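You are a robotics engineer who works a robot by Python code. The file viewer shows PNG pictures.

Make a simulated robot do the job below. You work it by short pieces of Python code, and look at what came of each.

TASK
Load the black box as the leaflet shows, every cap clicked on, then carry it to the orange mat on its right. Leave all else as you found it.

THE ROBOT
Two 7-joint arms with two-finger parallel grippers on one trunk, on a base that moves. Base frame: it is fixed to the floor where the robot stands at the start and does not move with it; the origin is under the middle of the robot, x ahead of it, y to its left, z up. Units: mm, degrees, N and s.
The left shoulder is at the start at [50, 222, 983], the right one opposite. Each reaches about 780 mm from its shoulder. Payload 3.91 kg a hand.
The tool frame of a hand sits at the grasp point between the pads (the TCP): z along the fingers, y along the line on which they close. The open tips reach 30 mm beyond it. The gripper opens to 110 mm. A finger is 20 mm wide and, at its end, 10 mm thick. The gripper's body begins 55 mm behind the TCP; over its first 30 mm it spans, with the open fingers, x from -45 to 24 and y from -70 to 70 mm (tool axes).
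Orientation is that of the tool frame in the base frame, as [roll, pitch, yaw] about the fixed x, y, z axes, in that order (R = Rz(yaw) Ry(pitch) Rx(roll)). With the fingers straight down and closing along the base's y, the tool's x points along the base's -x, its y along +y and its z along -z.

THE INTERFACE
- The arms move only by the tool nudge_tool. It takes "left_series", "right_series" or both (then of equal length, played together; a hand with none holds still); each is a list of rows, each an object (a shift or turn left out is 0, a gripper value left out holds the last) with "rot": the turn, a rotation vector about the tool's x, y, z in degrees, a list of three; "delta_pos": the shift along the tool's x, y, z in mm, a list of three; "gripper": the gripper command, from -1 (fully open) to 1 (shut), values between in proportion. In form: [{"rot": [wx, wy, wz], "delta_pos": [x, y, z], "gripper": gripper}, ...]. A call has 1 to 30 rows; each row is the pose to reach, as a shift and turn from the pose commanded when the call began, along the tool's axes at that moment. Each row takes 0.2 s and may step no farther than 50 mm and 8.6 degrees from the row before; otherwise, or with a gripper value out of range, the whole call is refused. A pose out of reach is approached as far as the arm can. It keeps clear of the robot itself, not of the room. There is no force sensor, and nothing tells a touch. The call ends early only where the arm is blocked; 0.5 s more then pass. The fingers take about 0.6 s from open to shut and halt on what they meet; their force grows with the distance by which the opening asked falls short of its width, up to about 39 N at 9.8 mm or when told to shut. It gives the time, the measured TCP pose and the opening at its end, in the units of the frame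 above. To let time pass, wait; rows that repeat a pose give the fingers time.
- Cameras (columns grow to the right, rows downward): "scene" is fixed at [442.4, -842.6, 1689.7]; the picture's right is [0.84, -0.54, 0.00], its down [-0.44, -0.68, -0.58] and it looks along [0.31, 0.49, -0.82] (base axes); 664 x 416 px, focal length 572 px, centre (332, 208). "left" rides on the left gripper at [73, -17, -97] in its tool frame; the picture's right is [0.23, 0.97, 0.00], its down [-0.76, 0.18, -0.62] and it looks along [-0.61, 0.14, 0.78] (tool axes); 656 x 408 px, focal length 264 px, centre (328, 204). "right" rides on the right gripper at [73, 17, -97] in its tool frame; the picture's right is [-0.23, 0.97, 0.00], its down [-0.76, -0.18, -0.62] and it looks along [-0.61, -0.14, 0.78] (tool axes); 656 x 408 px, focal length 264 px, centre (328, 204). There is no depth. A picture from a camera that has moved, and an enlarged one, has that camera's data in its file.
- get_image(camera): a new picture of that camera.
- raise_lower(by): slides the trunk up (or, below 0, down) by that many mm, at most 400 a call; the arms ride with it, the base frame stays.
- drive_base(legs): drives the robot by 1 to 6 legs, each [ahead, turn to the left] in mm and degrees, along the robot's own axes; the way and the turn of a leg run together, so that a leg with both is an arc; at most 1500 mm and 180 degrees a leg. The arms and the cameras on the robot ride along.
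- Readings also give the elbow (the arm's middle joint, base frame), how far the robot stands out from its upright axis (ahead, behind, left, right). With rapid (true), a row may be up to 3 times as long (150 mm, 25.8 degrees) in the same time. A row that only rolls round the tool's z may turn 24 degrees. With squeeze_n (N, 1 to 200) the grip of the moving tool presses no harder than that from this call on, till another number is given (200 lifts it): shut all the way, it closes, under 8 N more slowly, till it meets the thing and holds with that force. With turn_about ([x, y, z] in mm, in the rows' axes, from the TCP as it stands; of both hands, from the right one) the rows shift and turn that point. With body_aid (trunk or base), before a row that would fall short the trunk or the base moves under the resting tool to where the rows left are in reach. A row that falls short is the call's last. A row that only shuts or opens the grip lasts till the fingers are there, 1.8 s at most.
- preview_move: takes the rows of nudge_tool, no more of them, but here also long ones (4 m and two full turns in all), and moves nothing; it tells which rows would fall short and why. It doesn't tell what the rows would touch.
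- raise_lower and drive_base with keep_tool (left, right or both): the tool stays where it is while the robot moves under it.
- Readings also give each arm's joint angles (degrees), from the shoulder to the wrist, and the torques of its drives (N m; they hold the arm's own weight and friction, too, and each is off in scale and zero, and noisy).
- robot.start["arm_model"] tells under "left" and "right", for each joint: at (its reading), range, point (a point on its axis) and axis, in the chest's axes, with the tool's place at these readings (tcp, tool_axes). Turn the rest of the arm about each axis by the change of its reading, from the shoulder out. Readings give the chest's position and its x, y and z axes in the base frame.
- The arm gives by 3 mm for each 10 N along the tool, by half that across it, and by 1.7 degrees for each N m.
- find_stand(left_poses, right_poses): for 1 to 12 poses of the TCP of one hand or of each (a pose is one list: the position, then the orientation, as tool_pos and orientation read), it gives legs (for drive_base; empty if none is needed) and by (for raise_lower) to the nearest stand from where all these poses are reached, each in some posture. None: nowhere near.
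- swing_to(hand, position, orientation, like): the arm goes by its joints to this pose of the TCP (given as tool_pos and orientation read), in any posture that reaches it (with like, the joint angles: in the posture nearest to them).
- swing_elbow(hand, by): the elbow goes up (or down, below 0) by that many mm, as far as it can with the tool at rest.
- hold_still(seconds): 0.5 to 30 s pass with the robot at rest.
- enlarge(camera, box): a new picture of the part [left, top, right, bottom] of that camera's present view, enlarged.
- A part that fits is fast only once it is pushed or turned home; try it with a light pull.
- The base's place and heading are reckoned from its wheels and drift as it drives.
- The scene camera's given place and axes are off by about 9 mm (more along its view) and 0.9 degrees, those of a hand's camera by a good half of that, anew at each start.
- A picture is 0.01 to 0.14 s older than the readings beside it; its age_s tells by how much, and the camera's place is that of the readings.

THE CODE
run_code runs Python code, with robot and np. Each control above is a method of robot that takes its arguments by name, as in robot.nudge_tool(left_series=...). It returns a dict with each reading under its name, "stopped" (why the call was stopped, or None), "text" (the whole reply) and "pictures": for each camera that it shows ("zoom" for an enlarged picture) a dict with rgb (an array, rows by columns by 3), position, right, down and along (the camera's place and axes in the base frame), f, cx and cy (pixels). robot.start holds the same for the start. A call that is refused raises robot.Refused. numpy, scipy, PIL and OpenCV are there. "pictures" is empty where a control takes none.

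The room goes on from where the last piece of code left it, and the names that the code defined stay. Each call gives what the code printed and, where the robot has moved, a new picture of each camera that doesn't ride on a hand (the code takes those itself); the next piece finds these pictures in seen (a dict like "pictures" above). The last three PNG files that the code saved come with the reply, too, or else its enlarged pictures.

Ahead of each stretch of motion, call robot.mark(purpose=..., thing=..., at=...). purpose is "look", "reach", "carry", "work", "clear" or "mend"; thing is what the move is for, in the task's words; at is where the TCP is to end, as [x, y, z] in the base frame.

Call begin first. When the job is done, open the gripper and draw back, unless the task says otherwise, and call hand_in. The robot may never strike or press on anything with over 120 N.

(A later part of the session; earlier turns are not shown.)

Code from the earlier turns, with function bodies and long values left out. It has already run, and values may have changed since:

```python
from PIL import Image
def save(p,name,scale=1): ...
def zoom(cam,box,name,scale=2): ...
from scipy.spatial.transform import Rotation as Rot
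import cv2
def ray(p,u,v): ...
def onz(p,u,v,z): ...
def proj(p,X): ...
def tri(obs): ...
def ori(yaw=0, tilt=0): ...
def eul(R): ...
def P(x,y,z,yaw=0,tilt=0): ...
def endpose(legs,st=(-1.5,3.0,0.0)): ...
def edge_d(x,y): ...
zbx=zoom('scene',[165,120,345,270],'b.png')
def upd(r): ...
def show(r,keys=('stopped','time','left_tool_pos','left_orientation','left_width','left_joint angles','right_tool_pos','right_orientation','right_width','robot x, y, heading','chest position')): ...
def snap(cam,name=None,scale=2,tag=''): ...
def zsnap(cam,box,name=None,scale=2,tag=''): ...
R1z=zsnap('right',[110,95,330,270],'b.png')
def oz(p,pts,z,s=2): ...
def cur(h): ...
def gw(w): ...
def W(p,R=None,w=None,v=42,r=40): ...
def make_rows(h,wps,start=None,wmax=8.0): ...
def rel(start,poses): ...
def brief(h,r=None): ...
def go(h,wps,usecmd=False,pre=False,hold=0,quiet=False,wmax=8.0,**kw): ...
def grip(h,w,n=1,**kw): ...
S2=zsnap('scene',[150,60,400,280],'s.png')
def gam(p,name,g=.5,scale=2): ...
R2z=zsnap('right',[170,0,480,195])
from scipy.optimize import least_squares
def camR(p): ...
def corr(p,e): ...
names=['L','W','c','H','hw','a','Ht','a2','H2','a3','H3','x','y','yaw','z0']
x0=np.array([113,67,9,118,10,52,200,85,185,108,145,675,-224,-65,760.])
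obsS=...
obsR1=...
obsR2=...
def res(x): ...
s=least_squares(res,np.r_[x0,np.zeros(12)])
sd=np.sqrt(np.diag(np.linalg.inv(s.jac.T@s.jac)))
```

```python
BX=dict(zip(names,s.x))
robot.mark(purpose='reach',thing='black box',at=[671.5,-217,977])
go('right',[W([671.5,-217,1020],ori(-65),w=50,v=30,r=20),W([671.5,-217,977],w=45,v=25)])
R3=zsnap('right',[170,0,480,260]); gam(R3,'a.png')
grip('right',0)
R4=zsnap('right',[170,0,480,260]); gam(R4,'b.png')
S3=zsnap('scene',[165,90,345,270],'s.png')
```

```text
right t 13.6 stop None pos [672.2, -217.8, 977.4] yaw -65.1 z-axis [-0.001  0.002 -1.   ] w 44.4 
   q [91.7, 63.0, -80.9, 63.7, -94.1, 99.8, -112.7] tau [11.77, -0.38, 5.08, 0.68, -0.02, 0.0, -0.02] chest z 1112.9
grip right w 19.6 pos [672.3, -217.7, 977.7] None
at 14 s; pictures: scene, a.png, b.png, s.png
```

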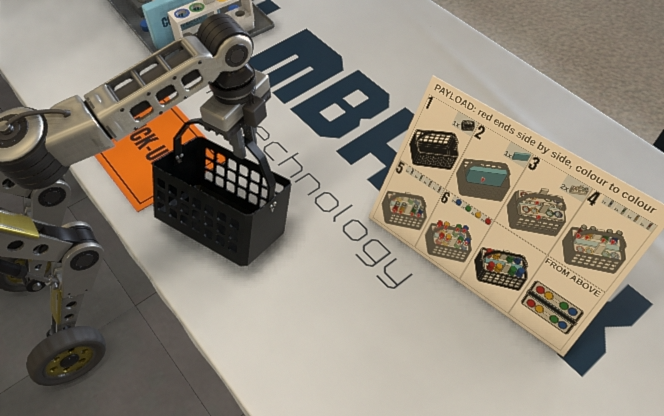

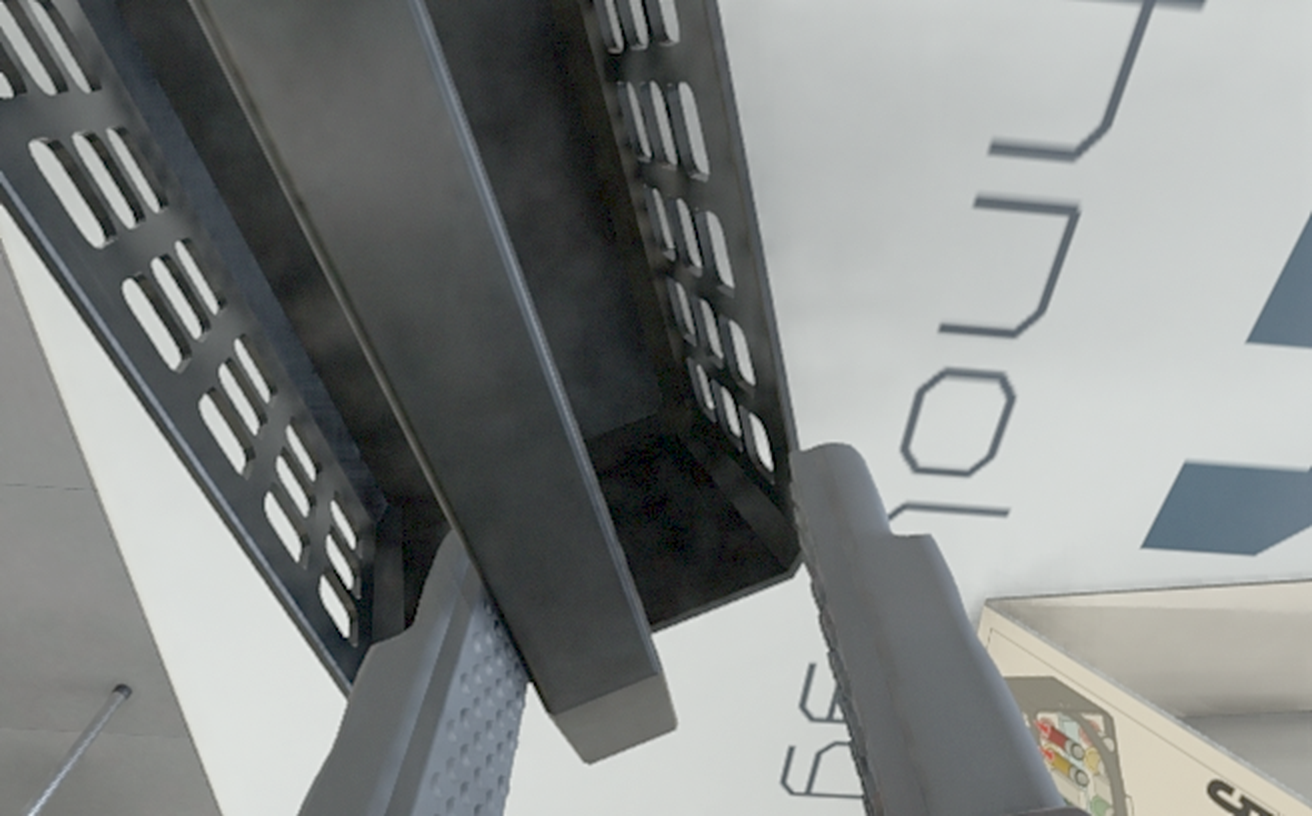

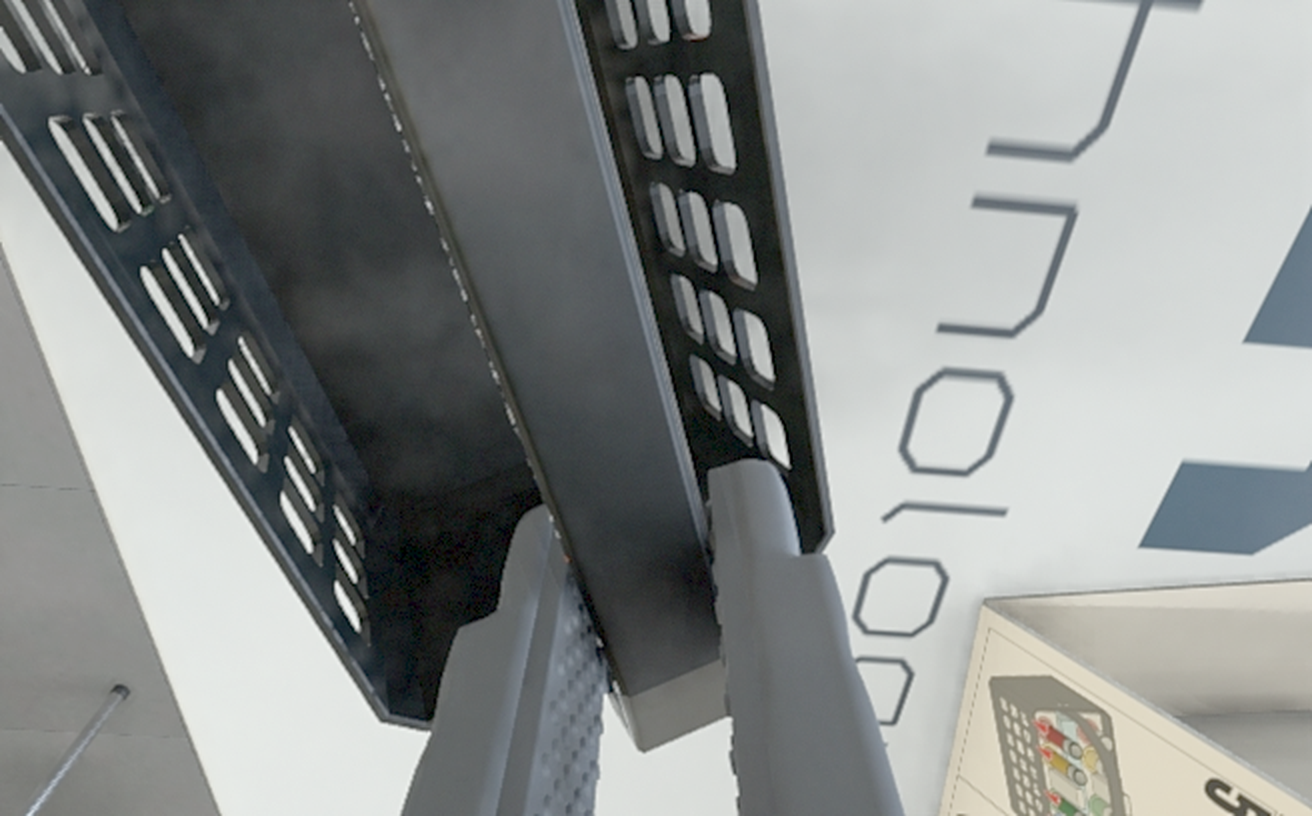

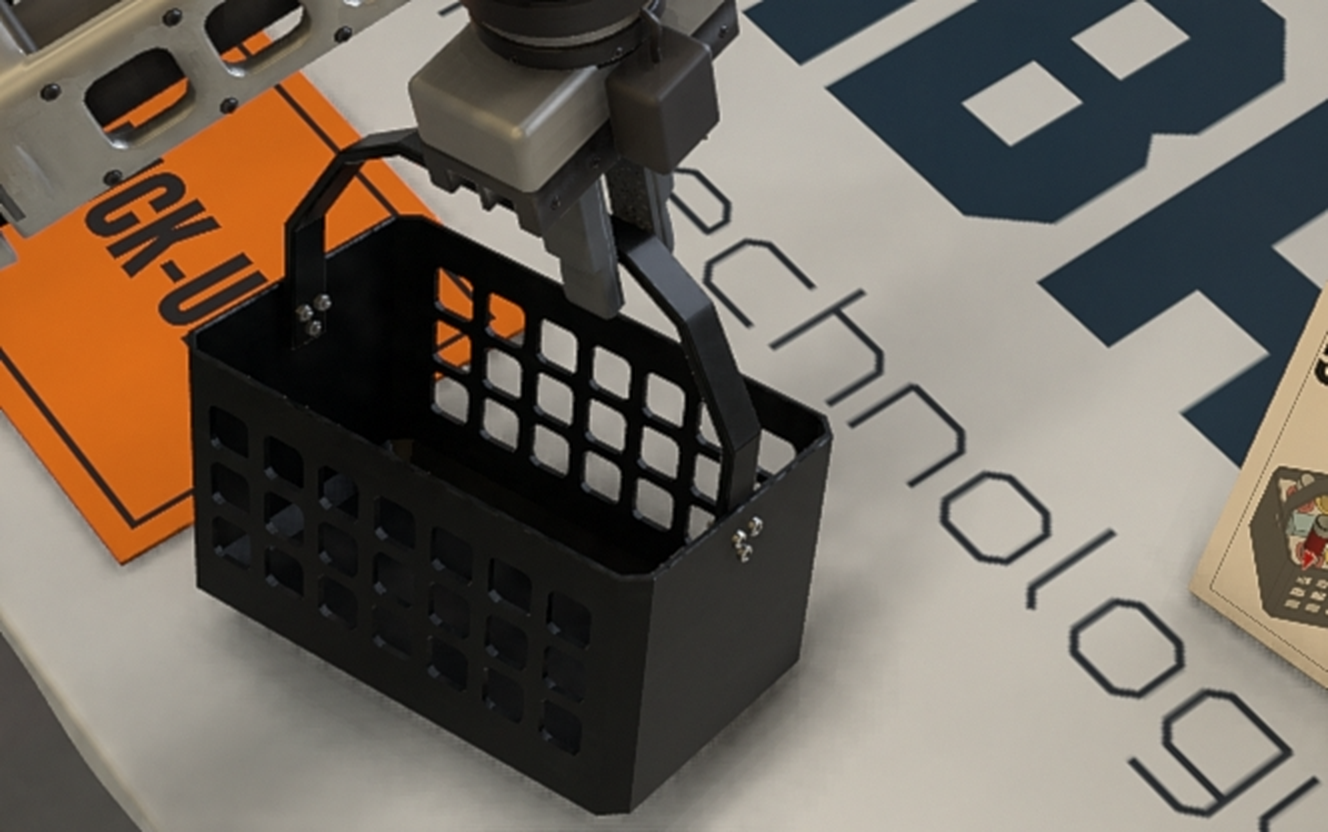

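```python
R5=zsnap('right',[170,0,480,260]); gam(R5,'a.png')
S4=zsnap('scene',[145,90,325,280]); gam(S4,'s.png',.7)
r=robot.get_image(camera='right'); print(r['text'])
```

```text
taken
at 14 s; pictures: a.png, s.png
```

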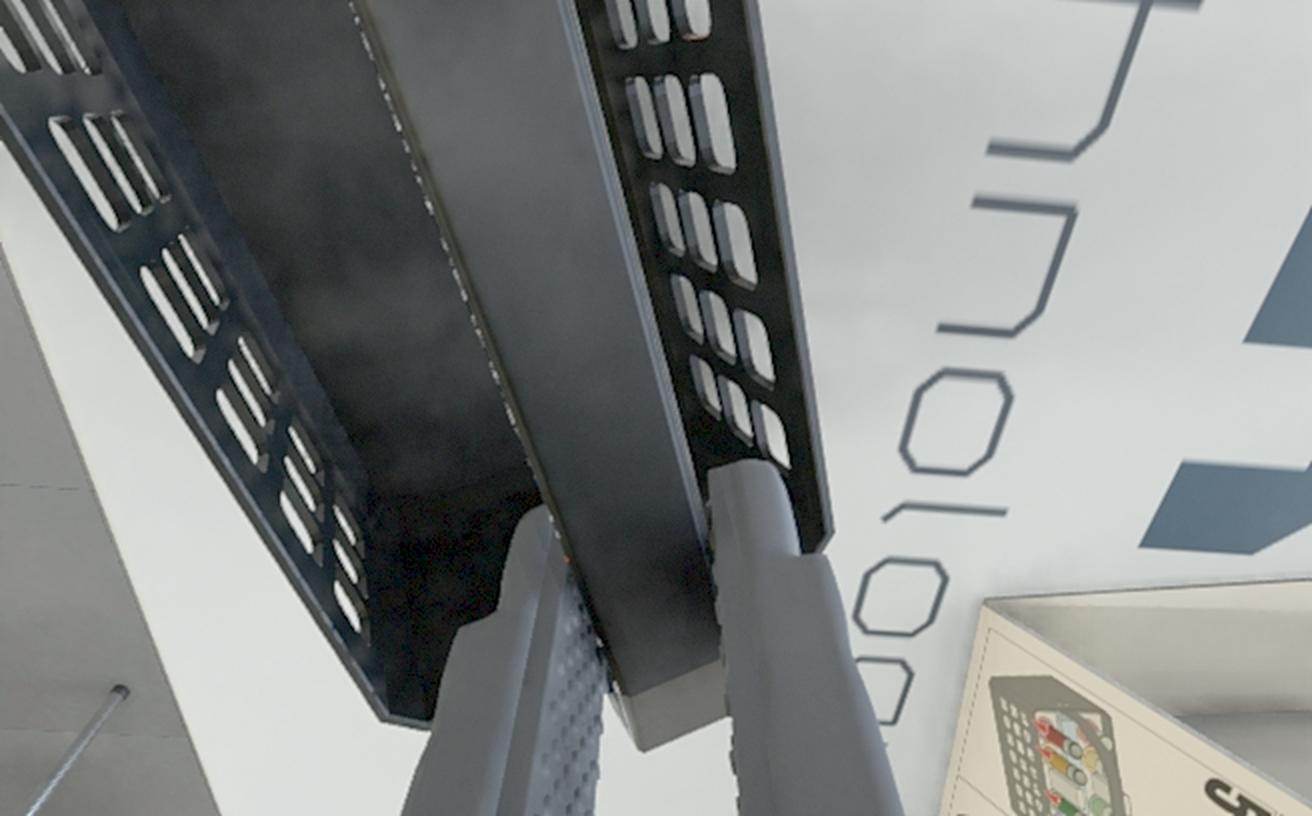

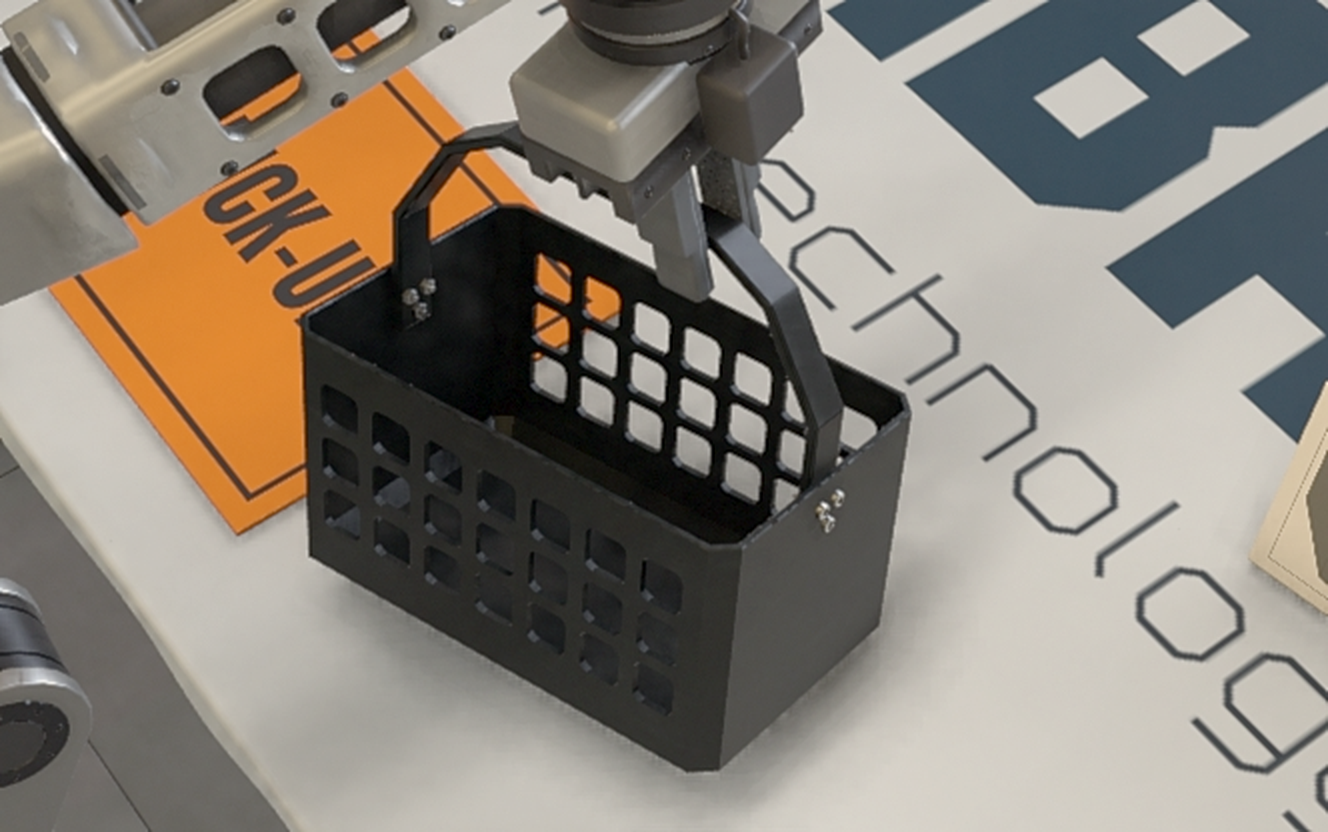

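```python
eS=s.x[15:21]; eR=s.x[21:27]
def boxedges(d):
    L,Wd,c,H,hw=d['L'],d['W'],d['c'],d['H'],d['hw']
    o=[(-(L-c),-Wd),(L-c,-Wd),(L,-(Wd-c)),(L,Wd-c),(L-c,Wd),(-(L-c),Wd),(-L,Wd-c),(-L,-(Wd-c))]
    E=[]
    for i in range(8):
        a,b=o[i],o[(i+1)%8]; E+=[((*a,H),(*b,H)),((*a,0),(*b,0)),((*a,0),(*a,H))]
    hp=[(-d['a3'],H),(-d['a3'],d['H3']),(-d['a2'],d['H2']),(-d['a'],d['Ht']),(d['a'],d['Ht']),(d['a2'],d['H2']),(d['a3'],d['H3']),(d['a3'],H)]
    for i in range(7):
        for sg in(-1,1): E.append(((hp[i][0],sg*hw,hp[i][1]),(hp[i+1][0],sg*hw,hp[i+1][1])))
    for u,z in hp: E.append(((u,-hw,z),(u,hw,z)))
    return np.array(E,float)
def overlay(p,q,E,name,g=.6,scale=2,col=(0,255,0)):
    a=(255*(p['rgb']/255.)**g).astype(np.uint8); a=cv2.resize(a,None,fx=scale,fy=scale,interpolation=cv2.INTER_CUBIC)
    for e in E:
        if ((e-q['position'])@q['along']).min()<5: continue
        uv=proj(q,e)*scale
        cv2.line(a,tuple((uv[0]*16).astype(int).tolist()),tuple((uv[1]*16).astype(int).tolist()),col,1,cv2.LINE_AA,4)
    Image.fromarray(a).save(name)
oS=[((303,317),'-(L-c),-W,H'),((706,547),'L-c,-W,H'),((743,546),'L,-(W-c),H'),((911,413),'L,W-c,H'),((900,394),'L-c,W,H'),((310,556),'-(L-c),-W,0'),((688,770),'L-c,-W,0'),((720,768),'L,-(W-c),0'),((879,627),'L,W-c,0'),((497,205),'-L,W-c,H'),((525,205),'-(L-c),W,H'),((393,213),'-a3,-hw,H3'),((817,428),'a3,-hw,H3'),((841,409),'a3,hw,H3')]
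oR=[((382,722),'L-c,-W,H'),((834,530),'L-c,W,H'),((622,697),'a,-hw,Ht'),((645,752),'a2,-hw,H2')]
def res2(x,which):
    out=[]
    for p,e,obs in which:
        q=corr(p,e)
        for uv,ex in obs:
            X=Rot.from_euler('xyz',x[3:],degrees=True).apply(eval(ex,{},BX))+x[:3]
            out+=list((proj(q,X)*2-uv))
    return np.array(out)
for which in ([(S4,eS,oS)],[(R5,eR,oR)],[(S4,eS,oS),(R5,eR,oR)]):
    s2=least_squares(res2,[671,-216,773,0,0,-65],args=(which,)); print(s2.x.round(1),s2.fun.round(0))
E=boxedges(BX); Ew=Rot.from_euler('xyz',s2.x[3:],degrees=True).apply(E.reshape(-1,3)).reshape(E.shape)+s2.x[:3]
overlay(S4,corr(S4,eS),Ew,'a.png'); overlay(R5,corr(R5,eR),Ew,'b.png')
```

```text
[ 5.971e+02 -2.095e+02  7.946e+02 -1.900e+01 -2.000e-01 -6.460e+01] [-0. 12.  1. -0. -3. -0.  0.  1.  5.  1. -1. -4. -2. -1. -3. -1. -0. -1.
 -1.  0.  1.  1.  0. -4.  1. -2.  3. -3.]
[ 5.963e+02 -2.101e+02  7.917e+02 -1.870e+01 -2.000e-01 -6.340e+01] [ 1.  0.  0. -0.  2. -0. -3.  0.]
[ 5.977e+02 -2.078e+02  7.924e+02 -1.860e+01 -2.000e-01 -6.450e+01] [-1. 14.  0.  1. -3.  1. -1.  0.  4.  1.  0. -3. -2. -2. -3. -1. -1. -2.
 -2.  1. -1.  1. -1. -2. -1. -1.  2. -2. -4. -3.  2.  2.  6.  1. -2.  1.]
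at 14 s; pictures: a.png, b.png
```

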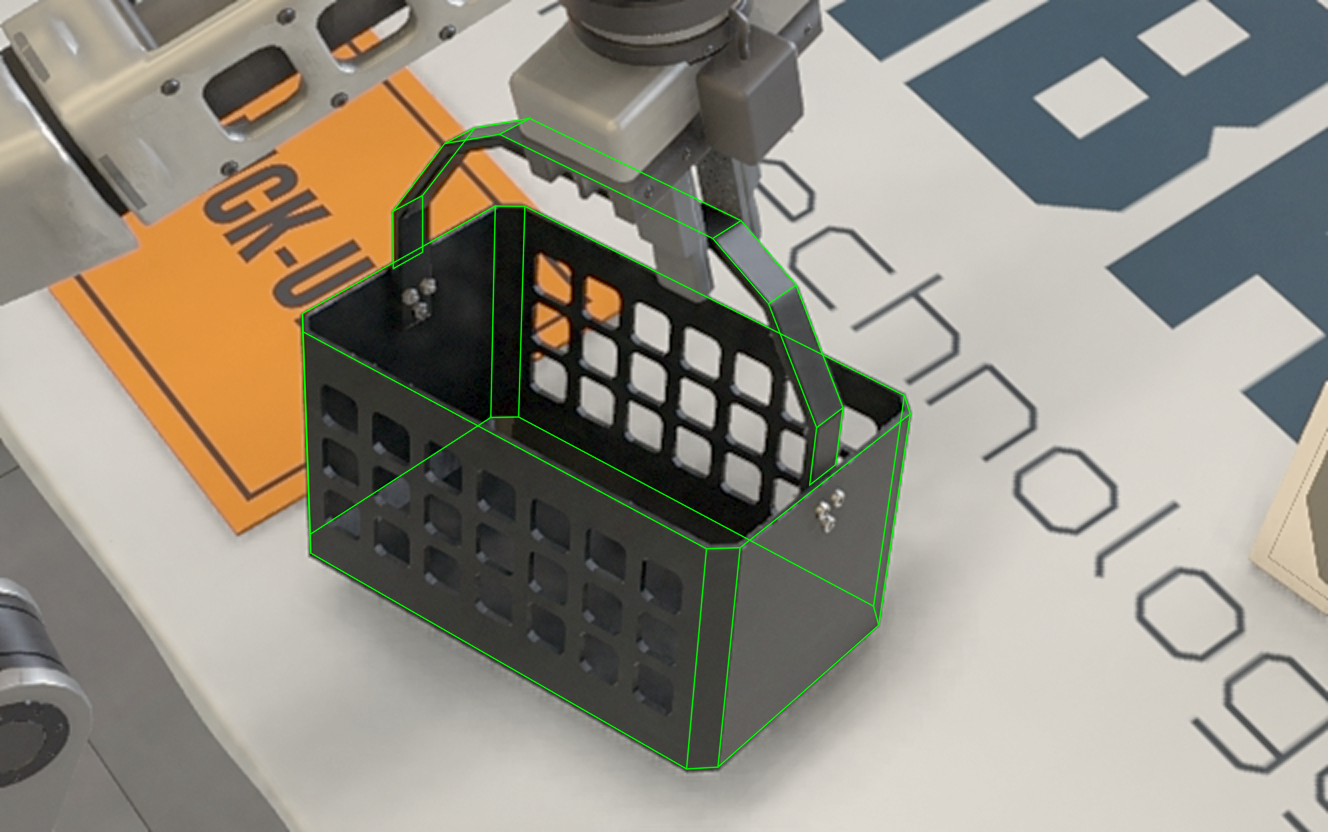

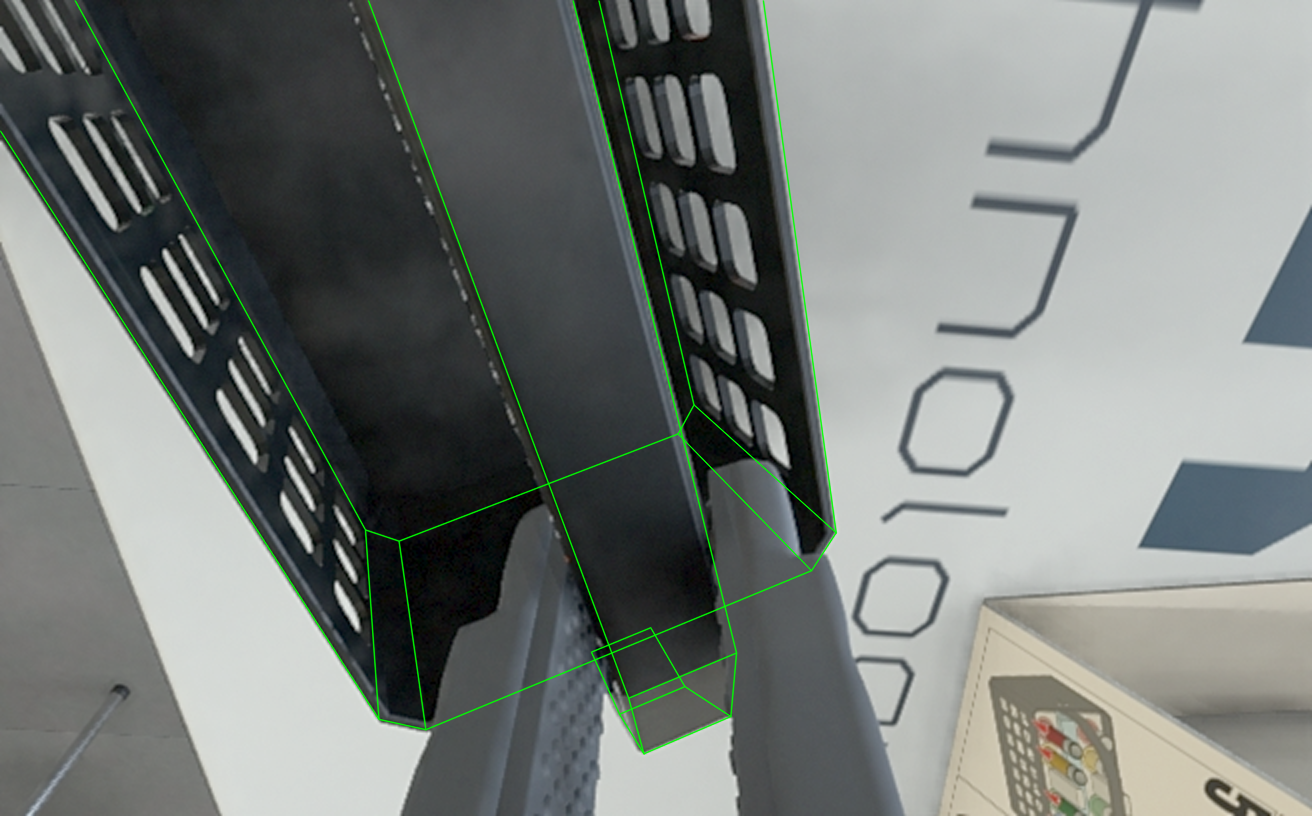

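```python
o3=[((790,577),'L,W-c,H'),((553,714),'a,-hw,Ht'),((662,673),'a,hw,Ht'),((590,765),'a2,-hw,H2'),((677,728),'a2,hw,H2')]
s3=least_squares(res2,[671,-216,773,0,0,-65],args=([(R3,eR,o3)],)); print(s3.x.round(1),s3.fun.round(0))
def placed(x): return Rot.from_euler('xyz',x[3:],degrees=True).apply(E.reshape(-1,3)).reshape(E.shape)+x[:3]
overlay(R3,corr(R3,eR),placed(s3.x),'a.png'); overlay(R3,corr(R3,eR),placed(np.array([671,-215.6,772.8,0,0,-64.9])),'b.png')
overlay(S2,corr(S2,eS),placed(np.array([671,-215.6,772.8,0,0,-64.9])),'c.png')
for p in (R2z,R3,R4): print(p['position'],p['tp'],p['along'],p['age_s'])
print(proj(corr(S4,eS),[[672.3,-217.7,947.7]])*2, proj(corr(S2,eS),[[672.4,-223.9,1030.5]])*2)
```

```text
[ 595.3 -210.5  789.1  -16.1    0.   -63.3] [ 0. -0.  1.  1. -0. -1. -0. -1. -0.  1.]
[ 657.6 -150.8 1158.9] [ 672.4 -223.9 1060.5] [ 0.1302 -0.6068 -0.7841] 0.044
[ 657.3 -145.5 1075.4] [ 672.2 -217.8  977.4] [ 0.1295 -0.6104 -0.7814] 0.044
[ 656.5 -145.6 1076.2] [ 672.3 -217.7  977.7] [ 0.1297 -0.6111 -0.7809] 0.043
[[715.77068445 285.96224947]] [[539.67568774 238.86621783]]
at 14 s; pictures: a.png, b.png, c.png
```

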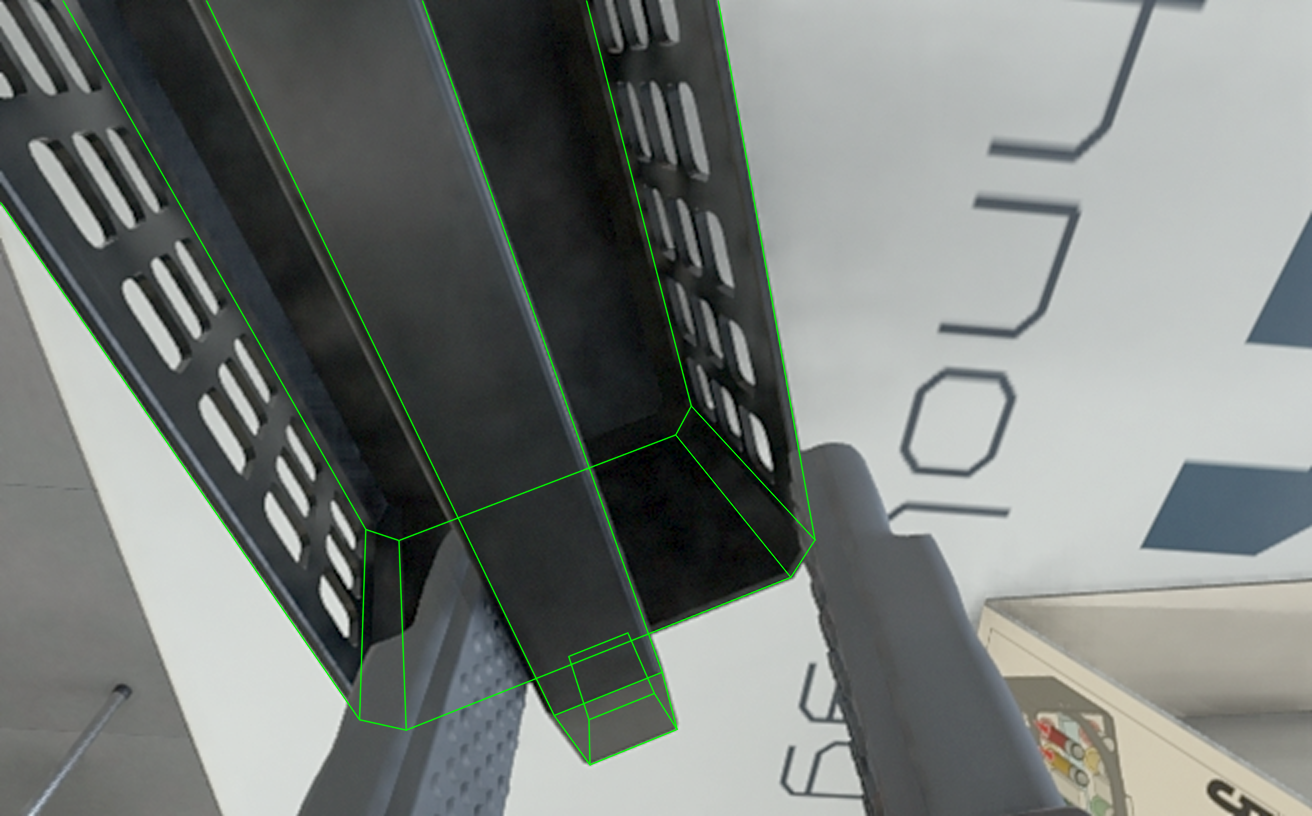

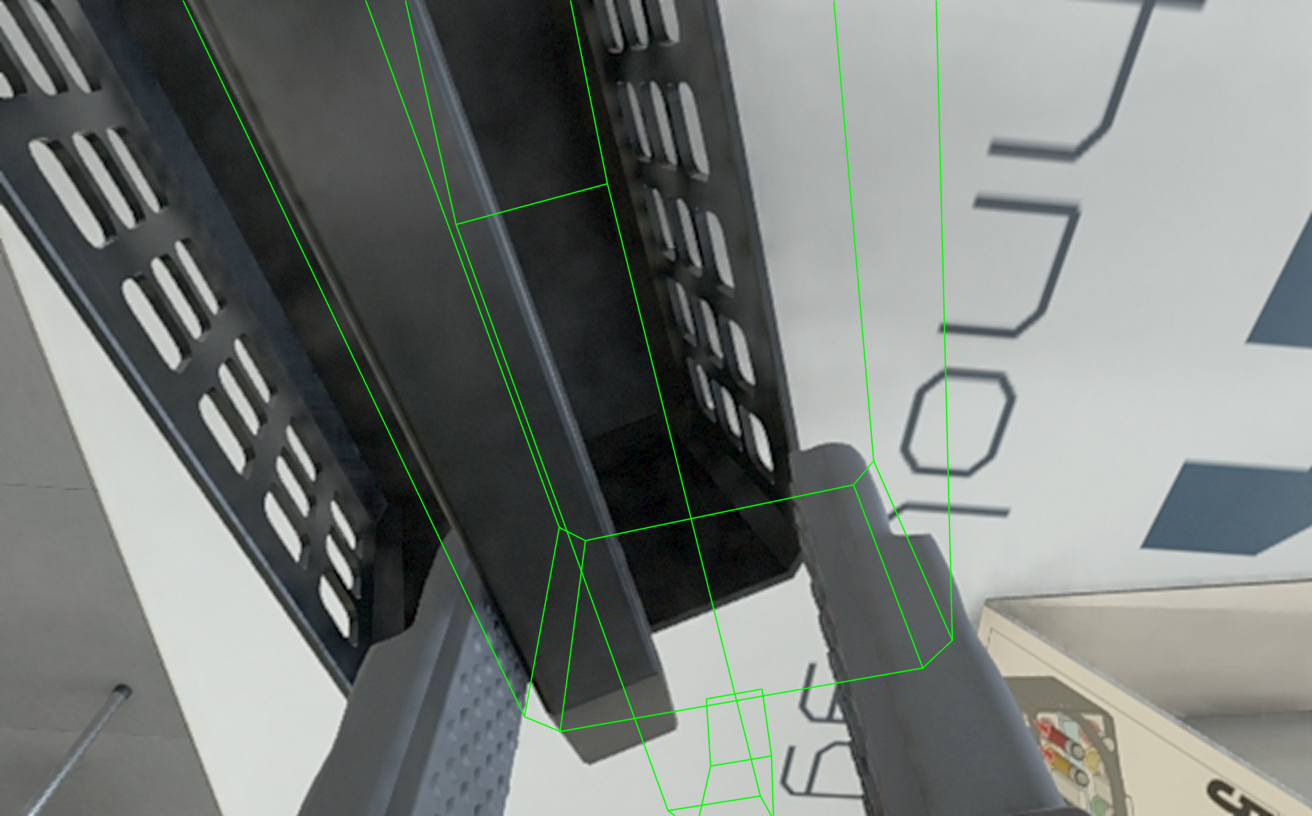

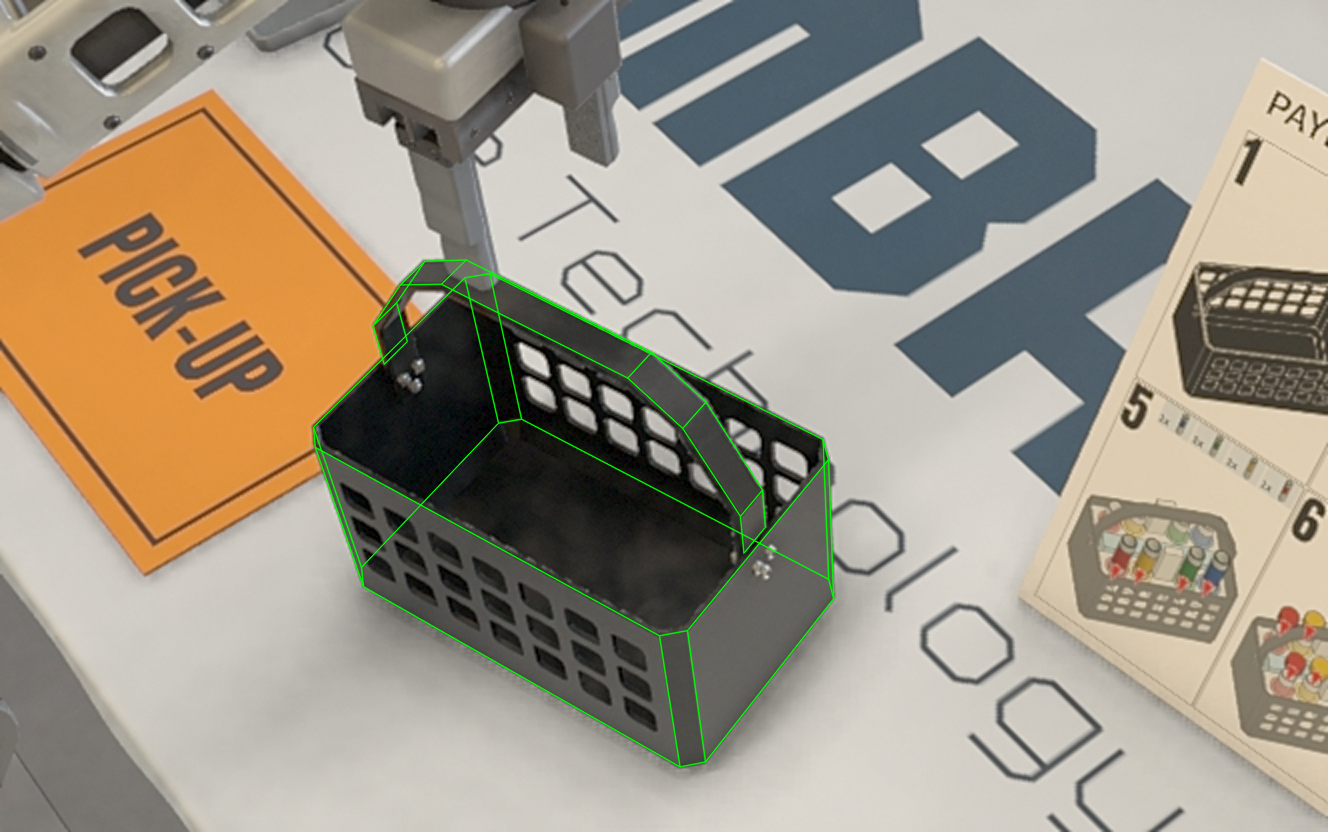

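```python
u=np.array([np.cos(np.radians(-64.5)),np.sin(np.radians(-64.5)),0]); v=np.array([-u[1],u[0],0])
c=np.array([594.6,-209.3,977.5]); p,_=cur('right')
du=(p-c)@u
print(du,(p-c)@v)
robot.mark(purpose='mend',thing='black box',at=c.tolist())
go('right',[W(p-v*8,ori(-64.5),w=34,v=8,r=0),W(c+u*du,w=42,v=15,r=8),W(c,w=44,v=20)])
R6=zsnap('right',[170,0,480,260]); S5=zsnap('scene',[125,90,325,290])
xx=np.array([594.6,-209.3,772,0,0,-64.5])
overlay(R6,corr(R6,eR),placed(xx),'a.png'); overlay(S5,corr(S5,eS),placed(xx),'b.png')
```

```text
41.03242861054332 66.51458338079443
right t 16.7 stop None pos [594.7, -209.2, 977.7] yaw -64.7 z-axis [-0.002 -0.007 -1.   ] w 43.3 
   q [89.4, 79.0, -79.0, 88.2, -90.8, 100.5, -104.5] tau [8.65, 0.0, 5.58, 0.08, -0.04, 0.06, -0.09] chest z 1112.9
at 17 s; pictures: scene, a.png, b.png
```

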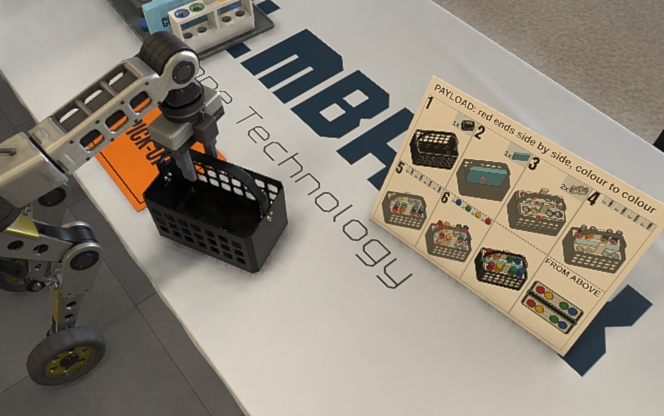

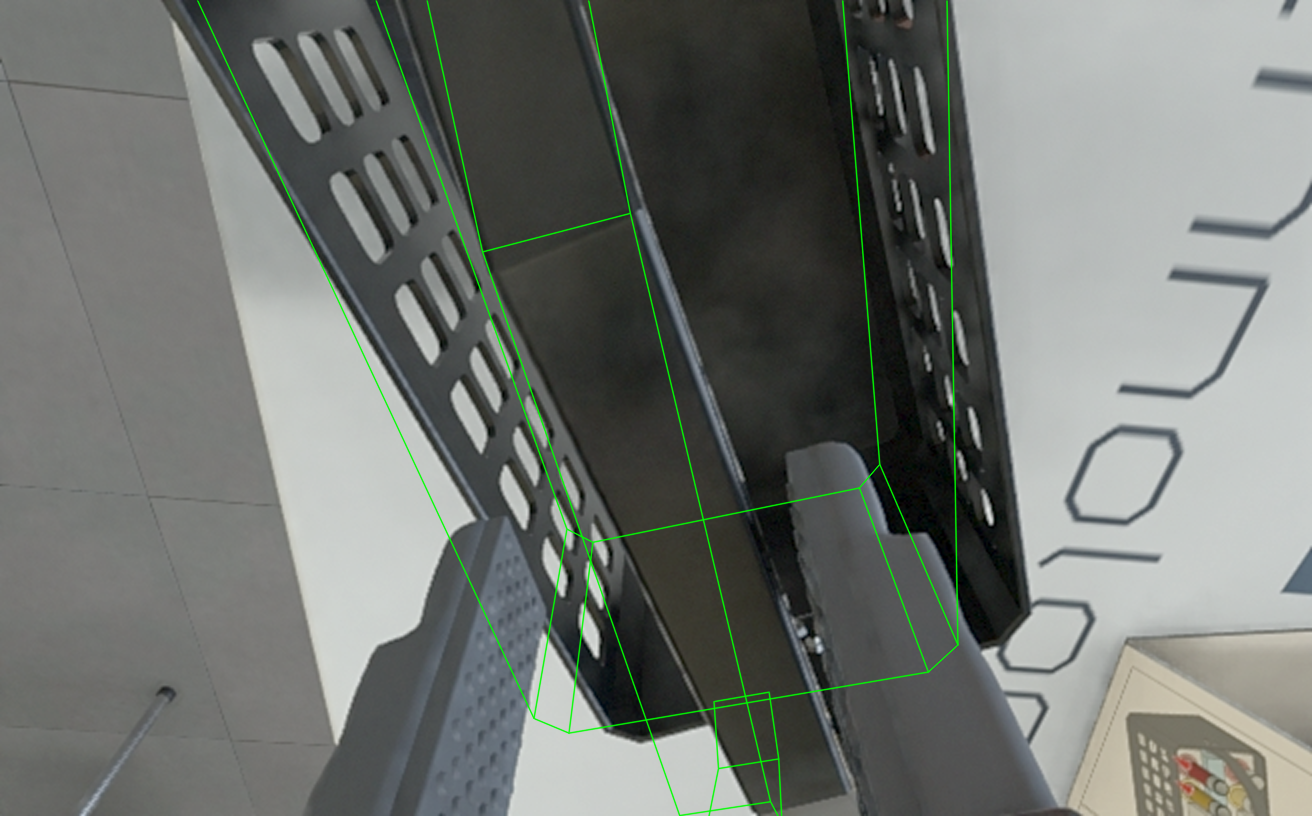

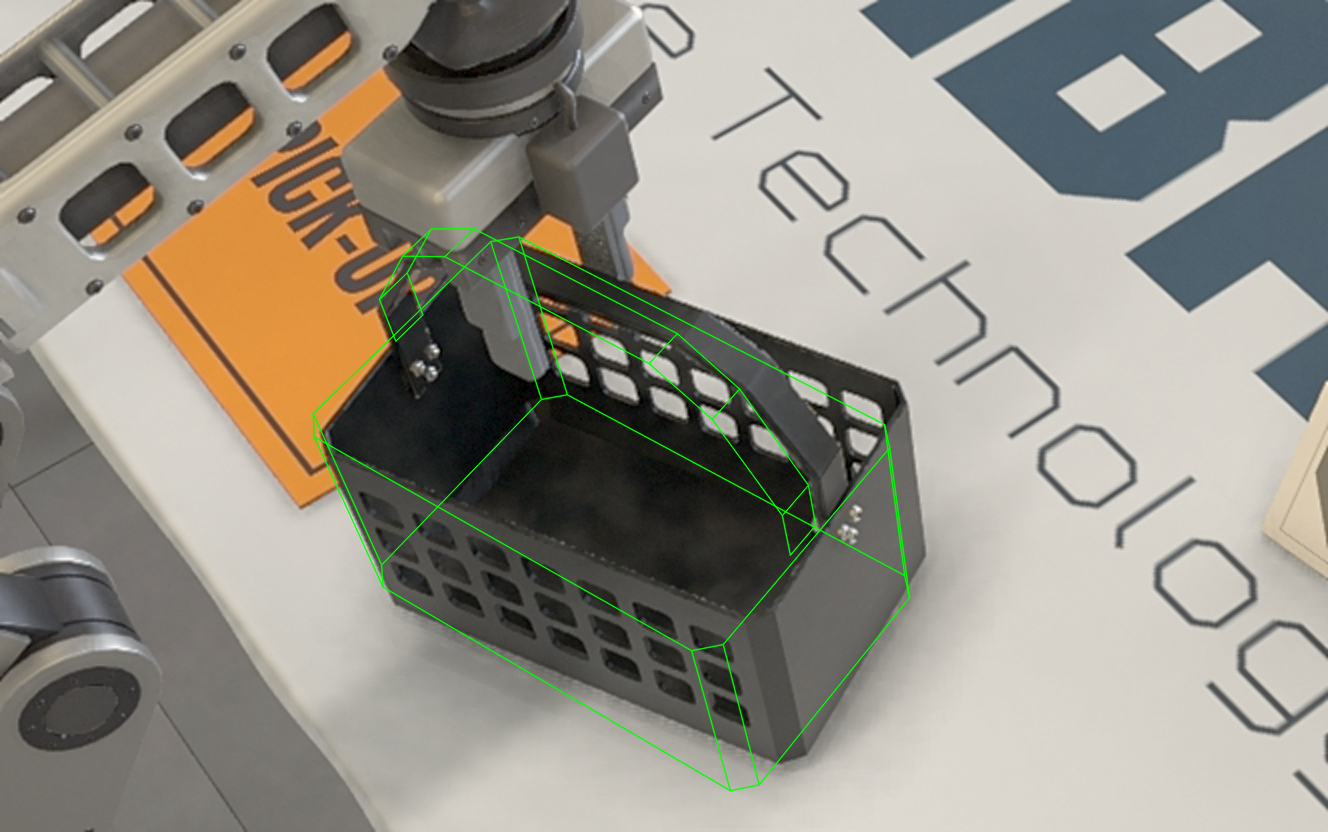

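```python
R7=zsnap('right',[170,0,480,260]); S6=zsnap('scene',[125,90,325,290])
print(np.abs(R7['rgb'].astype(int)-R6['rgb']).mean(),np.abs(S6['rgb'].astype(int)-S5['rgb']).mean())
oR=[((607,730),'L-c,-W,H'),((640,742),'L,-(W-c),H'),((1031,613),'L-c,W,H'),((1000,643),'L,W-c,H'),((498,274),'-a,-hw,Ht'),((636,218),'-a,hw,Ht'),((846,793),'a,hw,Ht')]
oS=[((776,761),'L-c,-W,0'),((805,754),'L,-(W-c),0'),((926,553),'L,W-c,0'),((395,605),'-(L-c),-W,0'),((897,381),'L-c,W,H'),((906,404),'L,W-c,H'),((742,616),'L-c,-W,H'),((771,610),'L,-(W-c),H')]
for which in ([(S6,eS,oS)],[(R7,eR,oR)],[(S6,eS,oS),(R7,eR,oR)]):
    s2=least_squares(res2,[594,-209,773,0,0,-60],args=(which,)); print(s2.x.round(1).tolist(),s2.fun.round(0))
overlay(R7,corr(R7,eR),placed(s2.x),'a.png'); overlay(S6,corr(S6,eS),placed(s2.x),'b.png')
```

```text
7.64279327076359 0.7972780545257955
[602.8, -208.7, 774.5, -0.1, -0.5, -57.2] [ 2.  1.  0. -1. -1.  3. -0. -1. -1. -0. -1. -2. -1.  2.  1. -1.]
[602.2, -208.0, 772.6, -0.1, -0.3, -57.0] [-2. -0.  1. -1. -1.  0.  1.  1. -1.  2.  1. -1.  1. -1.]
[602.6, -207.5, 773.0, 0.1, -0.2, -57.0] [ 1.  1. -0. -1. -2.  3. -1. -1. -1.  1. -1. -0.  0.  4.  2.  1. -1. -0.
  2. -1.  0.  1.  3.  2. -1.  1.  1. -2.  1. -0.]
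at 17 s; pictures: a.png, b.png
```

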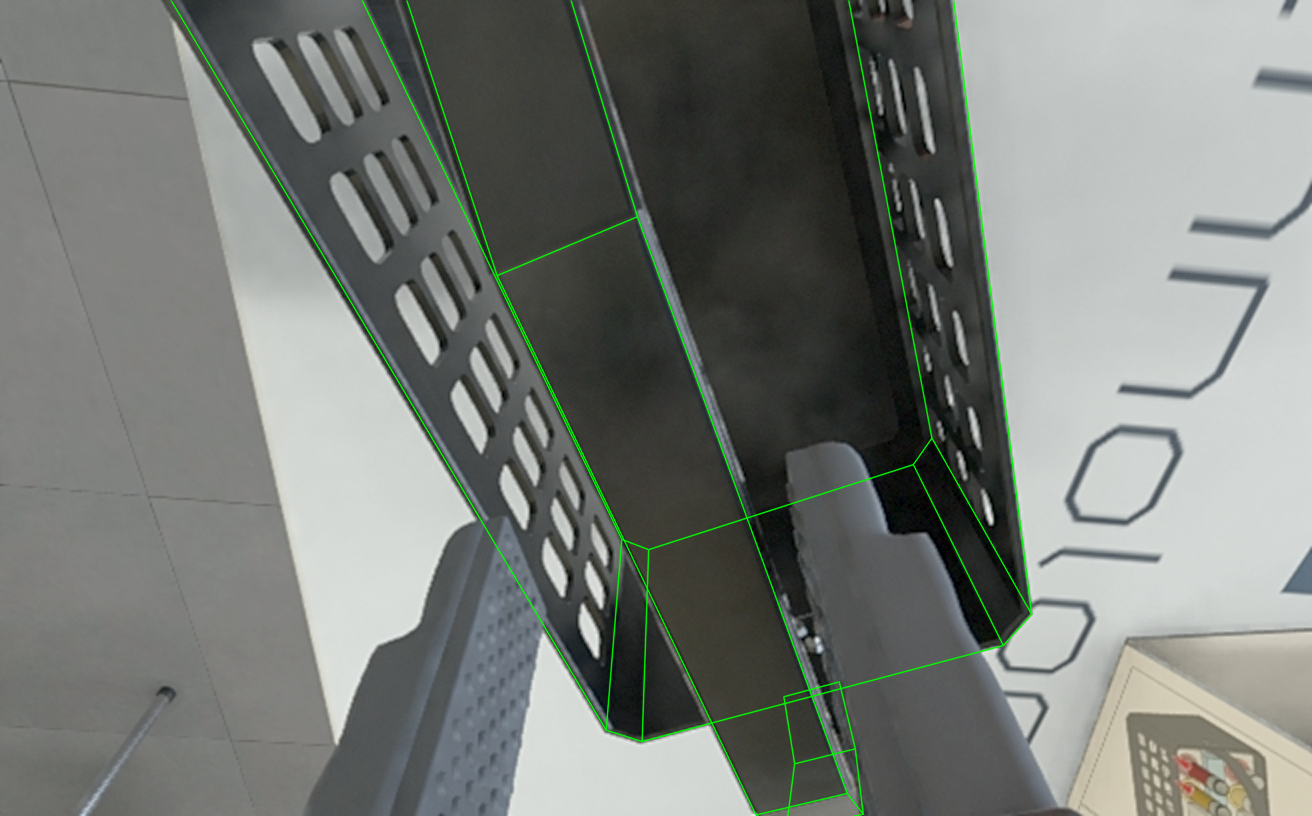

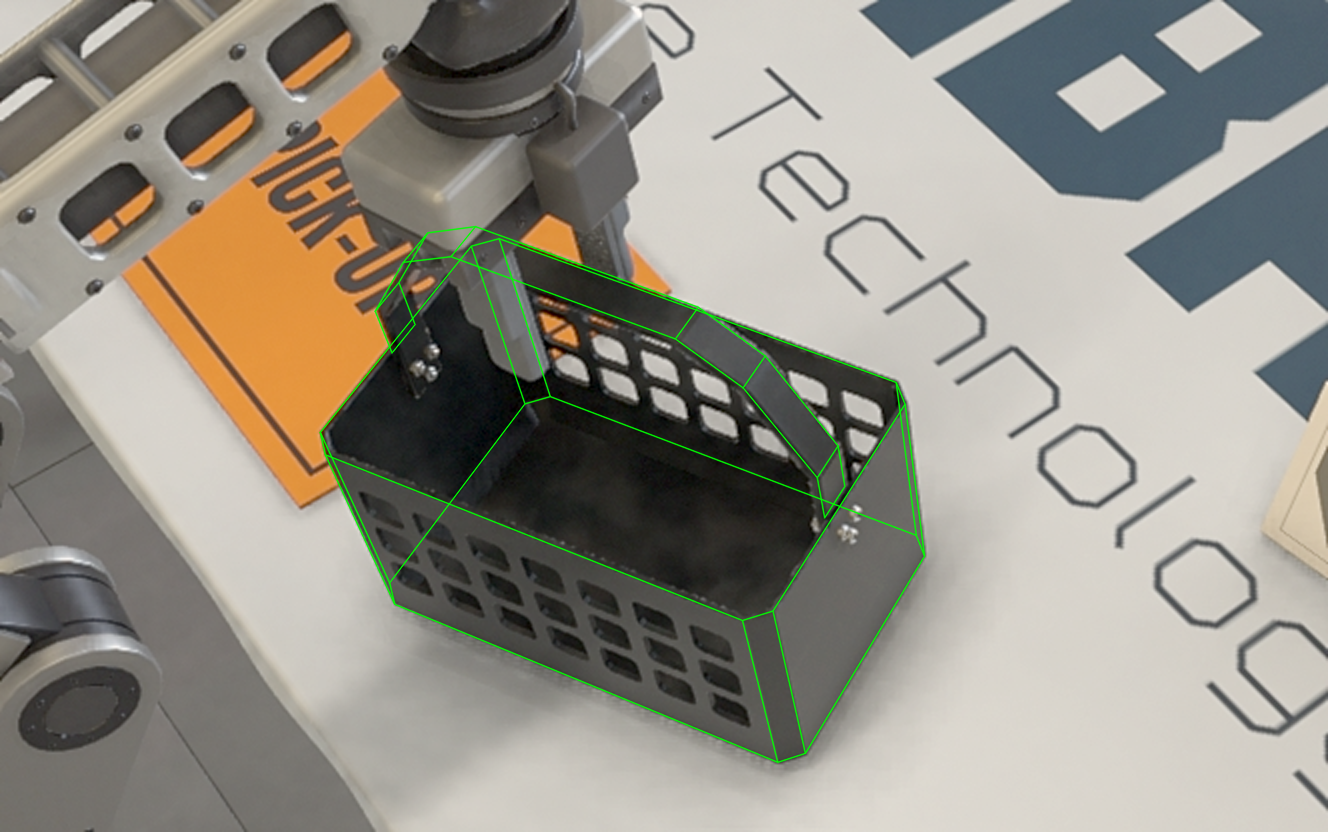

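```python
robot.mark(purpose='reach',thing='black box',at=[602.4,-207.7,977.5])
go('right',[W([602.4,-207.7,977.5],ori(-57),w=30,v=10)])
grip('right',0)
R8=zsnap('right',[170,0,480,260]); S7=zsnap('scene',[125,90,325,290])
overlay(R8,corr(R8,eR),placed(s2.x),'a.png'); overlay(S7,corr(S7,eS),placed(s2.x),'b.png')
```

```text
right t 17.4 stop None pos [603.5, -208.4, 977.3] yaw -56.8 z-axis [ 0.004  0.003 -1.   ] w 29.4 
   q [89.1, 77.5, -78.7, 86.5, -90.7, 100.1, -112.5] tau [8.21, 0.8, 5.66, 0.82, -0.07, 0.0, -0.01] chest z 1112.9
grip right w 18.6 pos [603.4, -208.5, 977.4] None
at 18 s; pictures: scene, a.png, b.png
```

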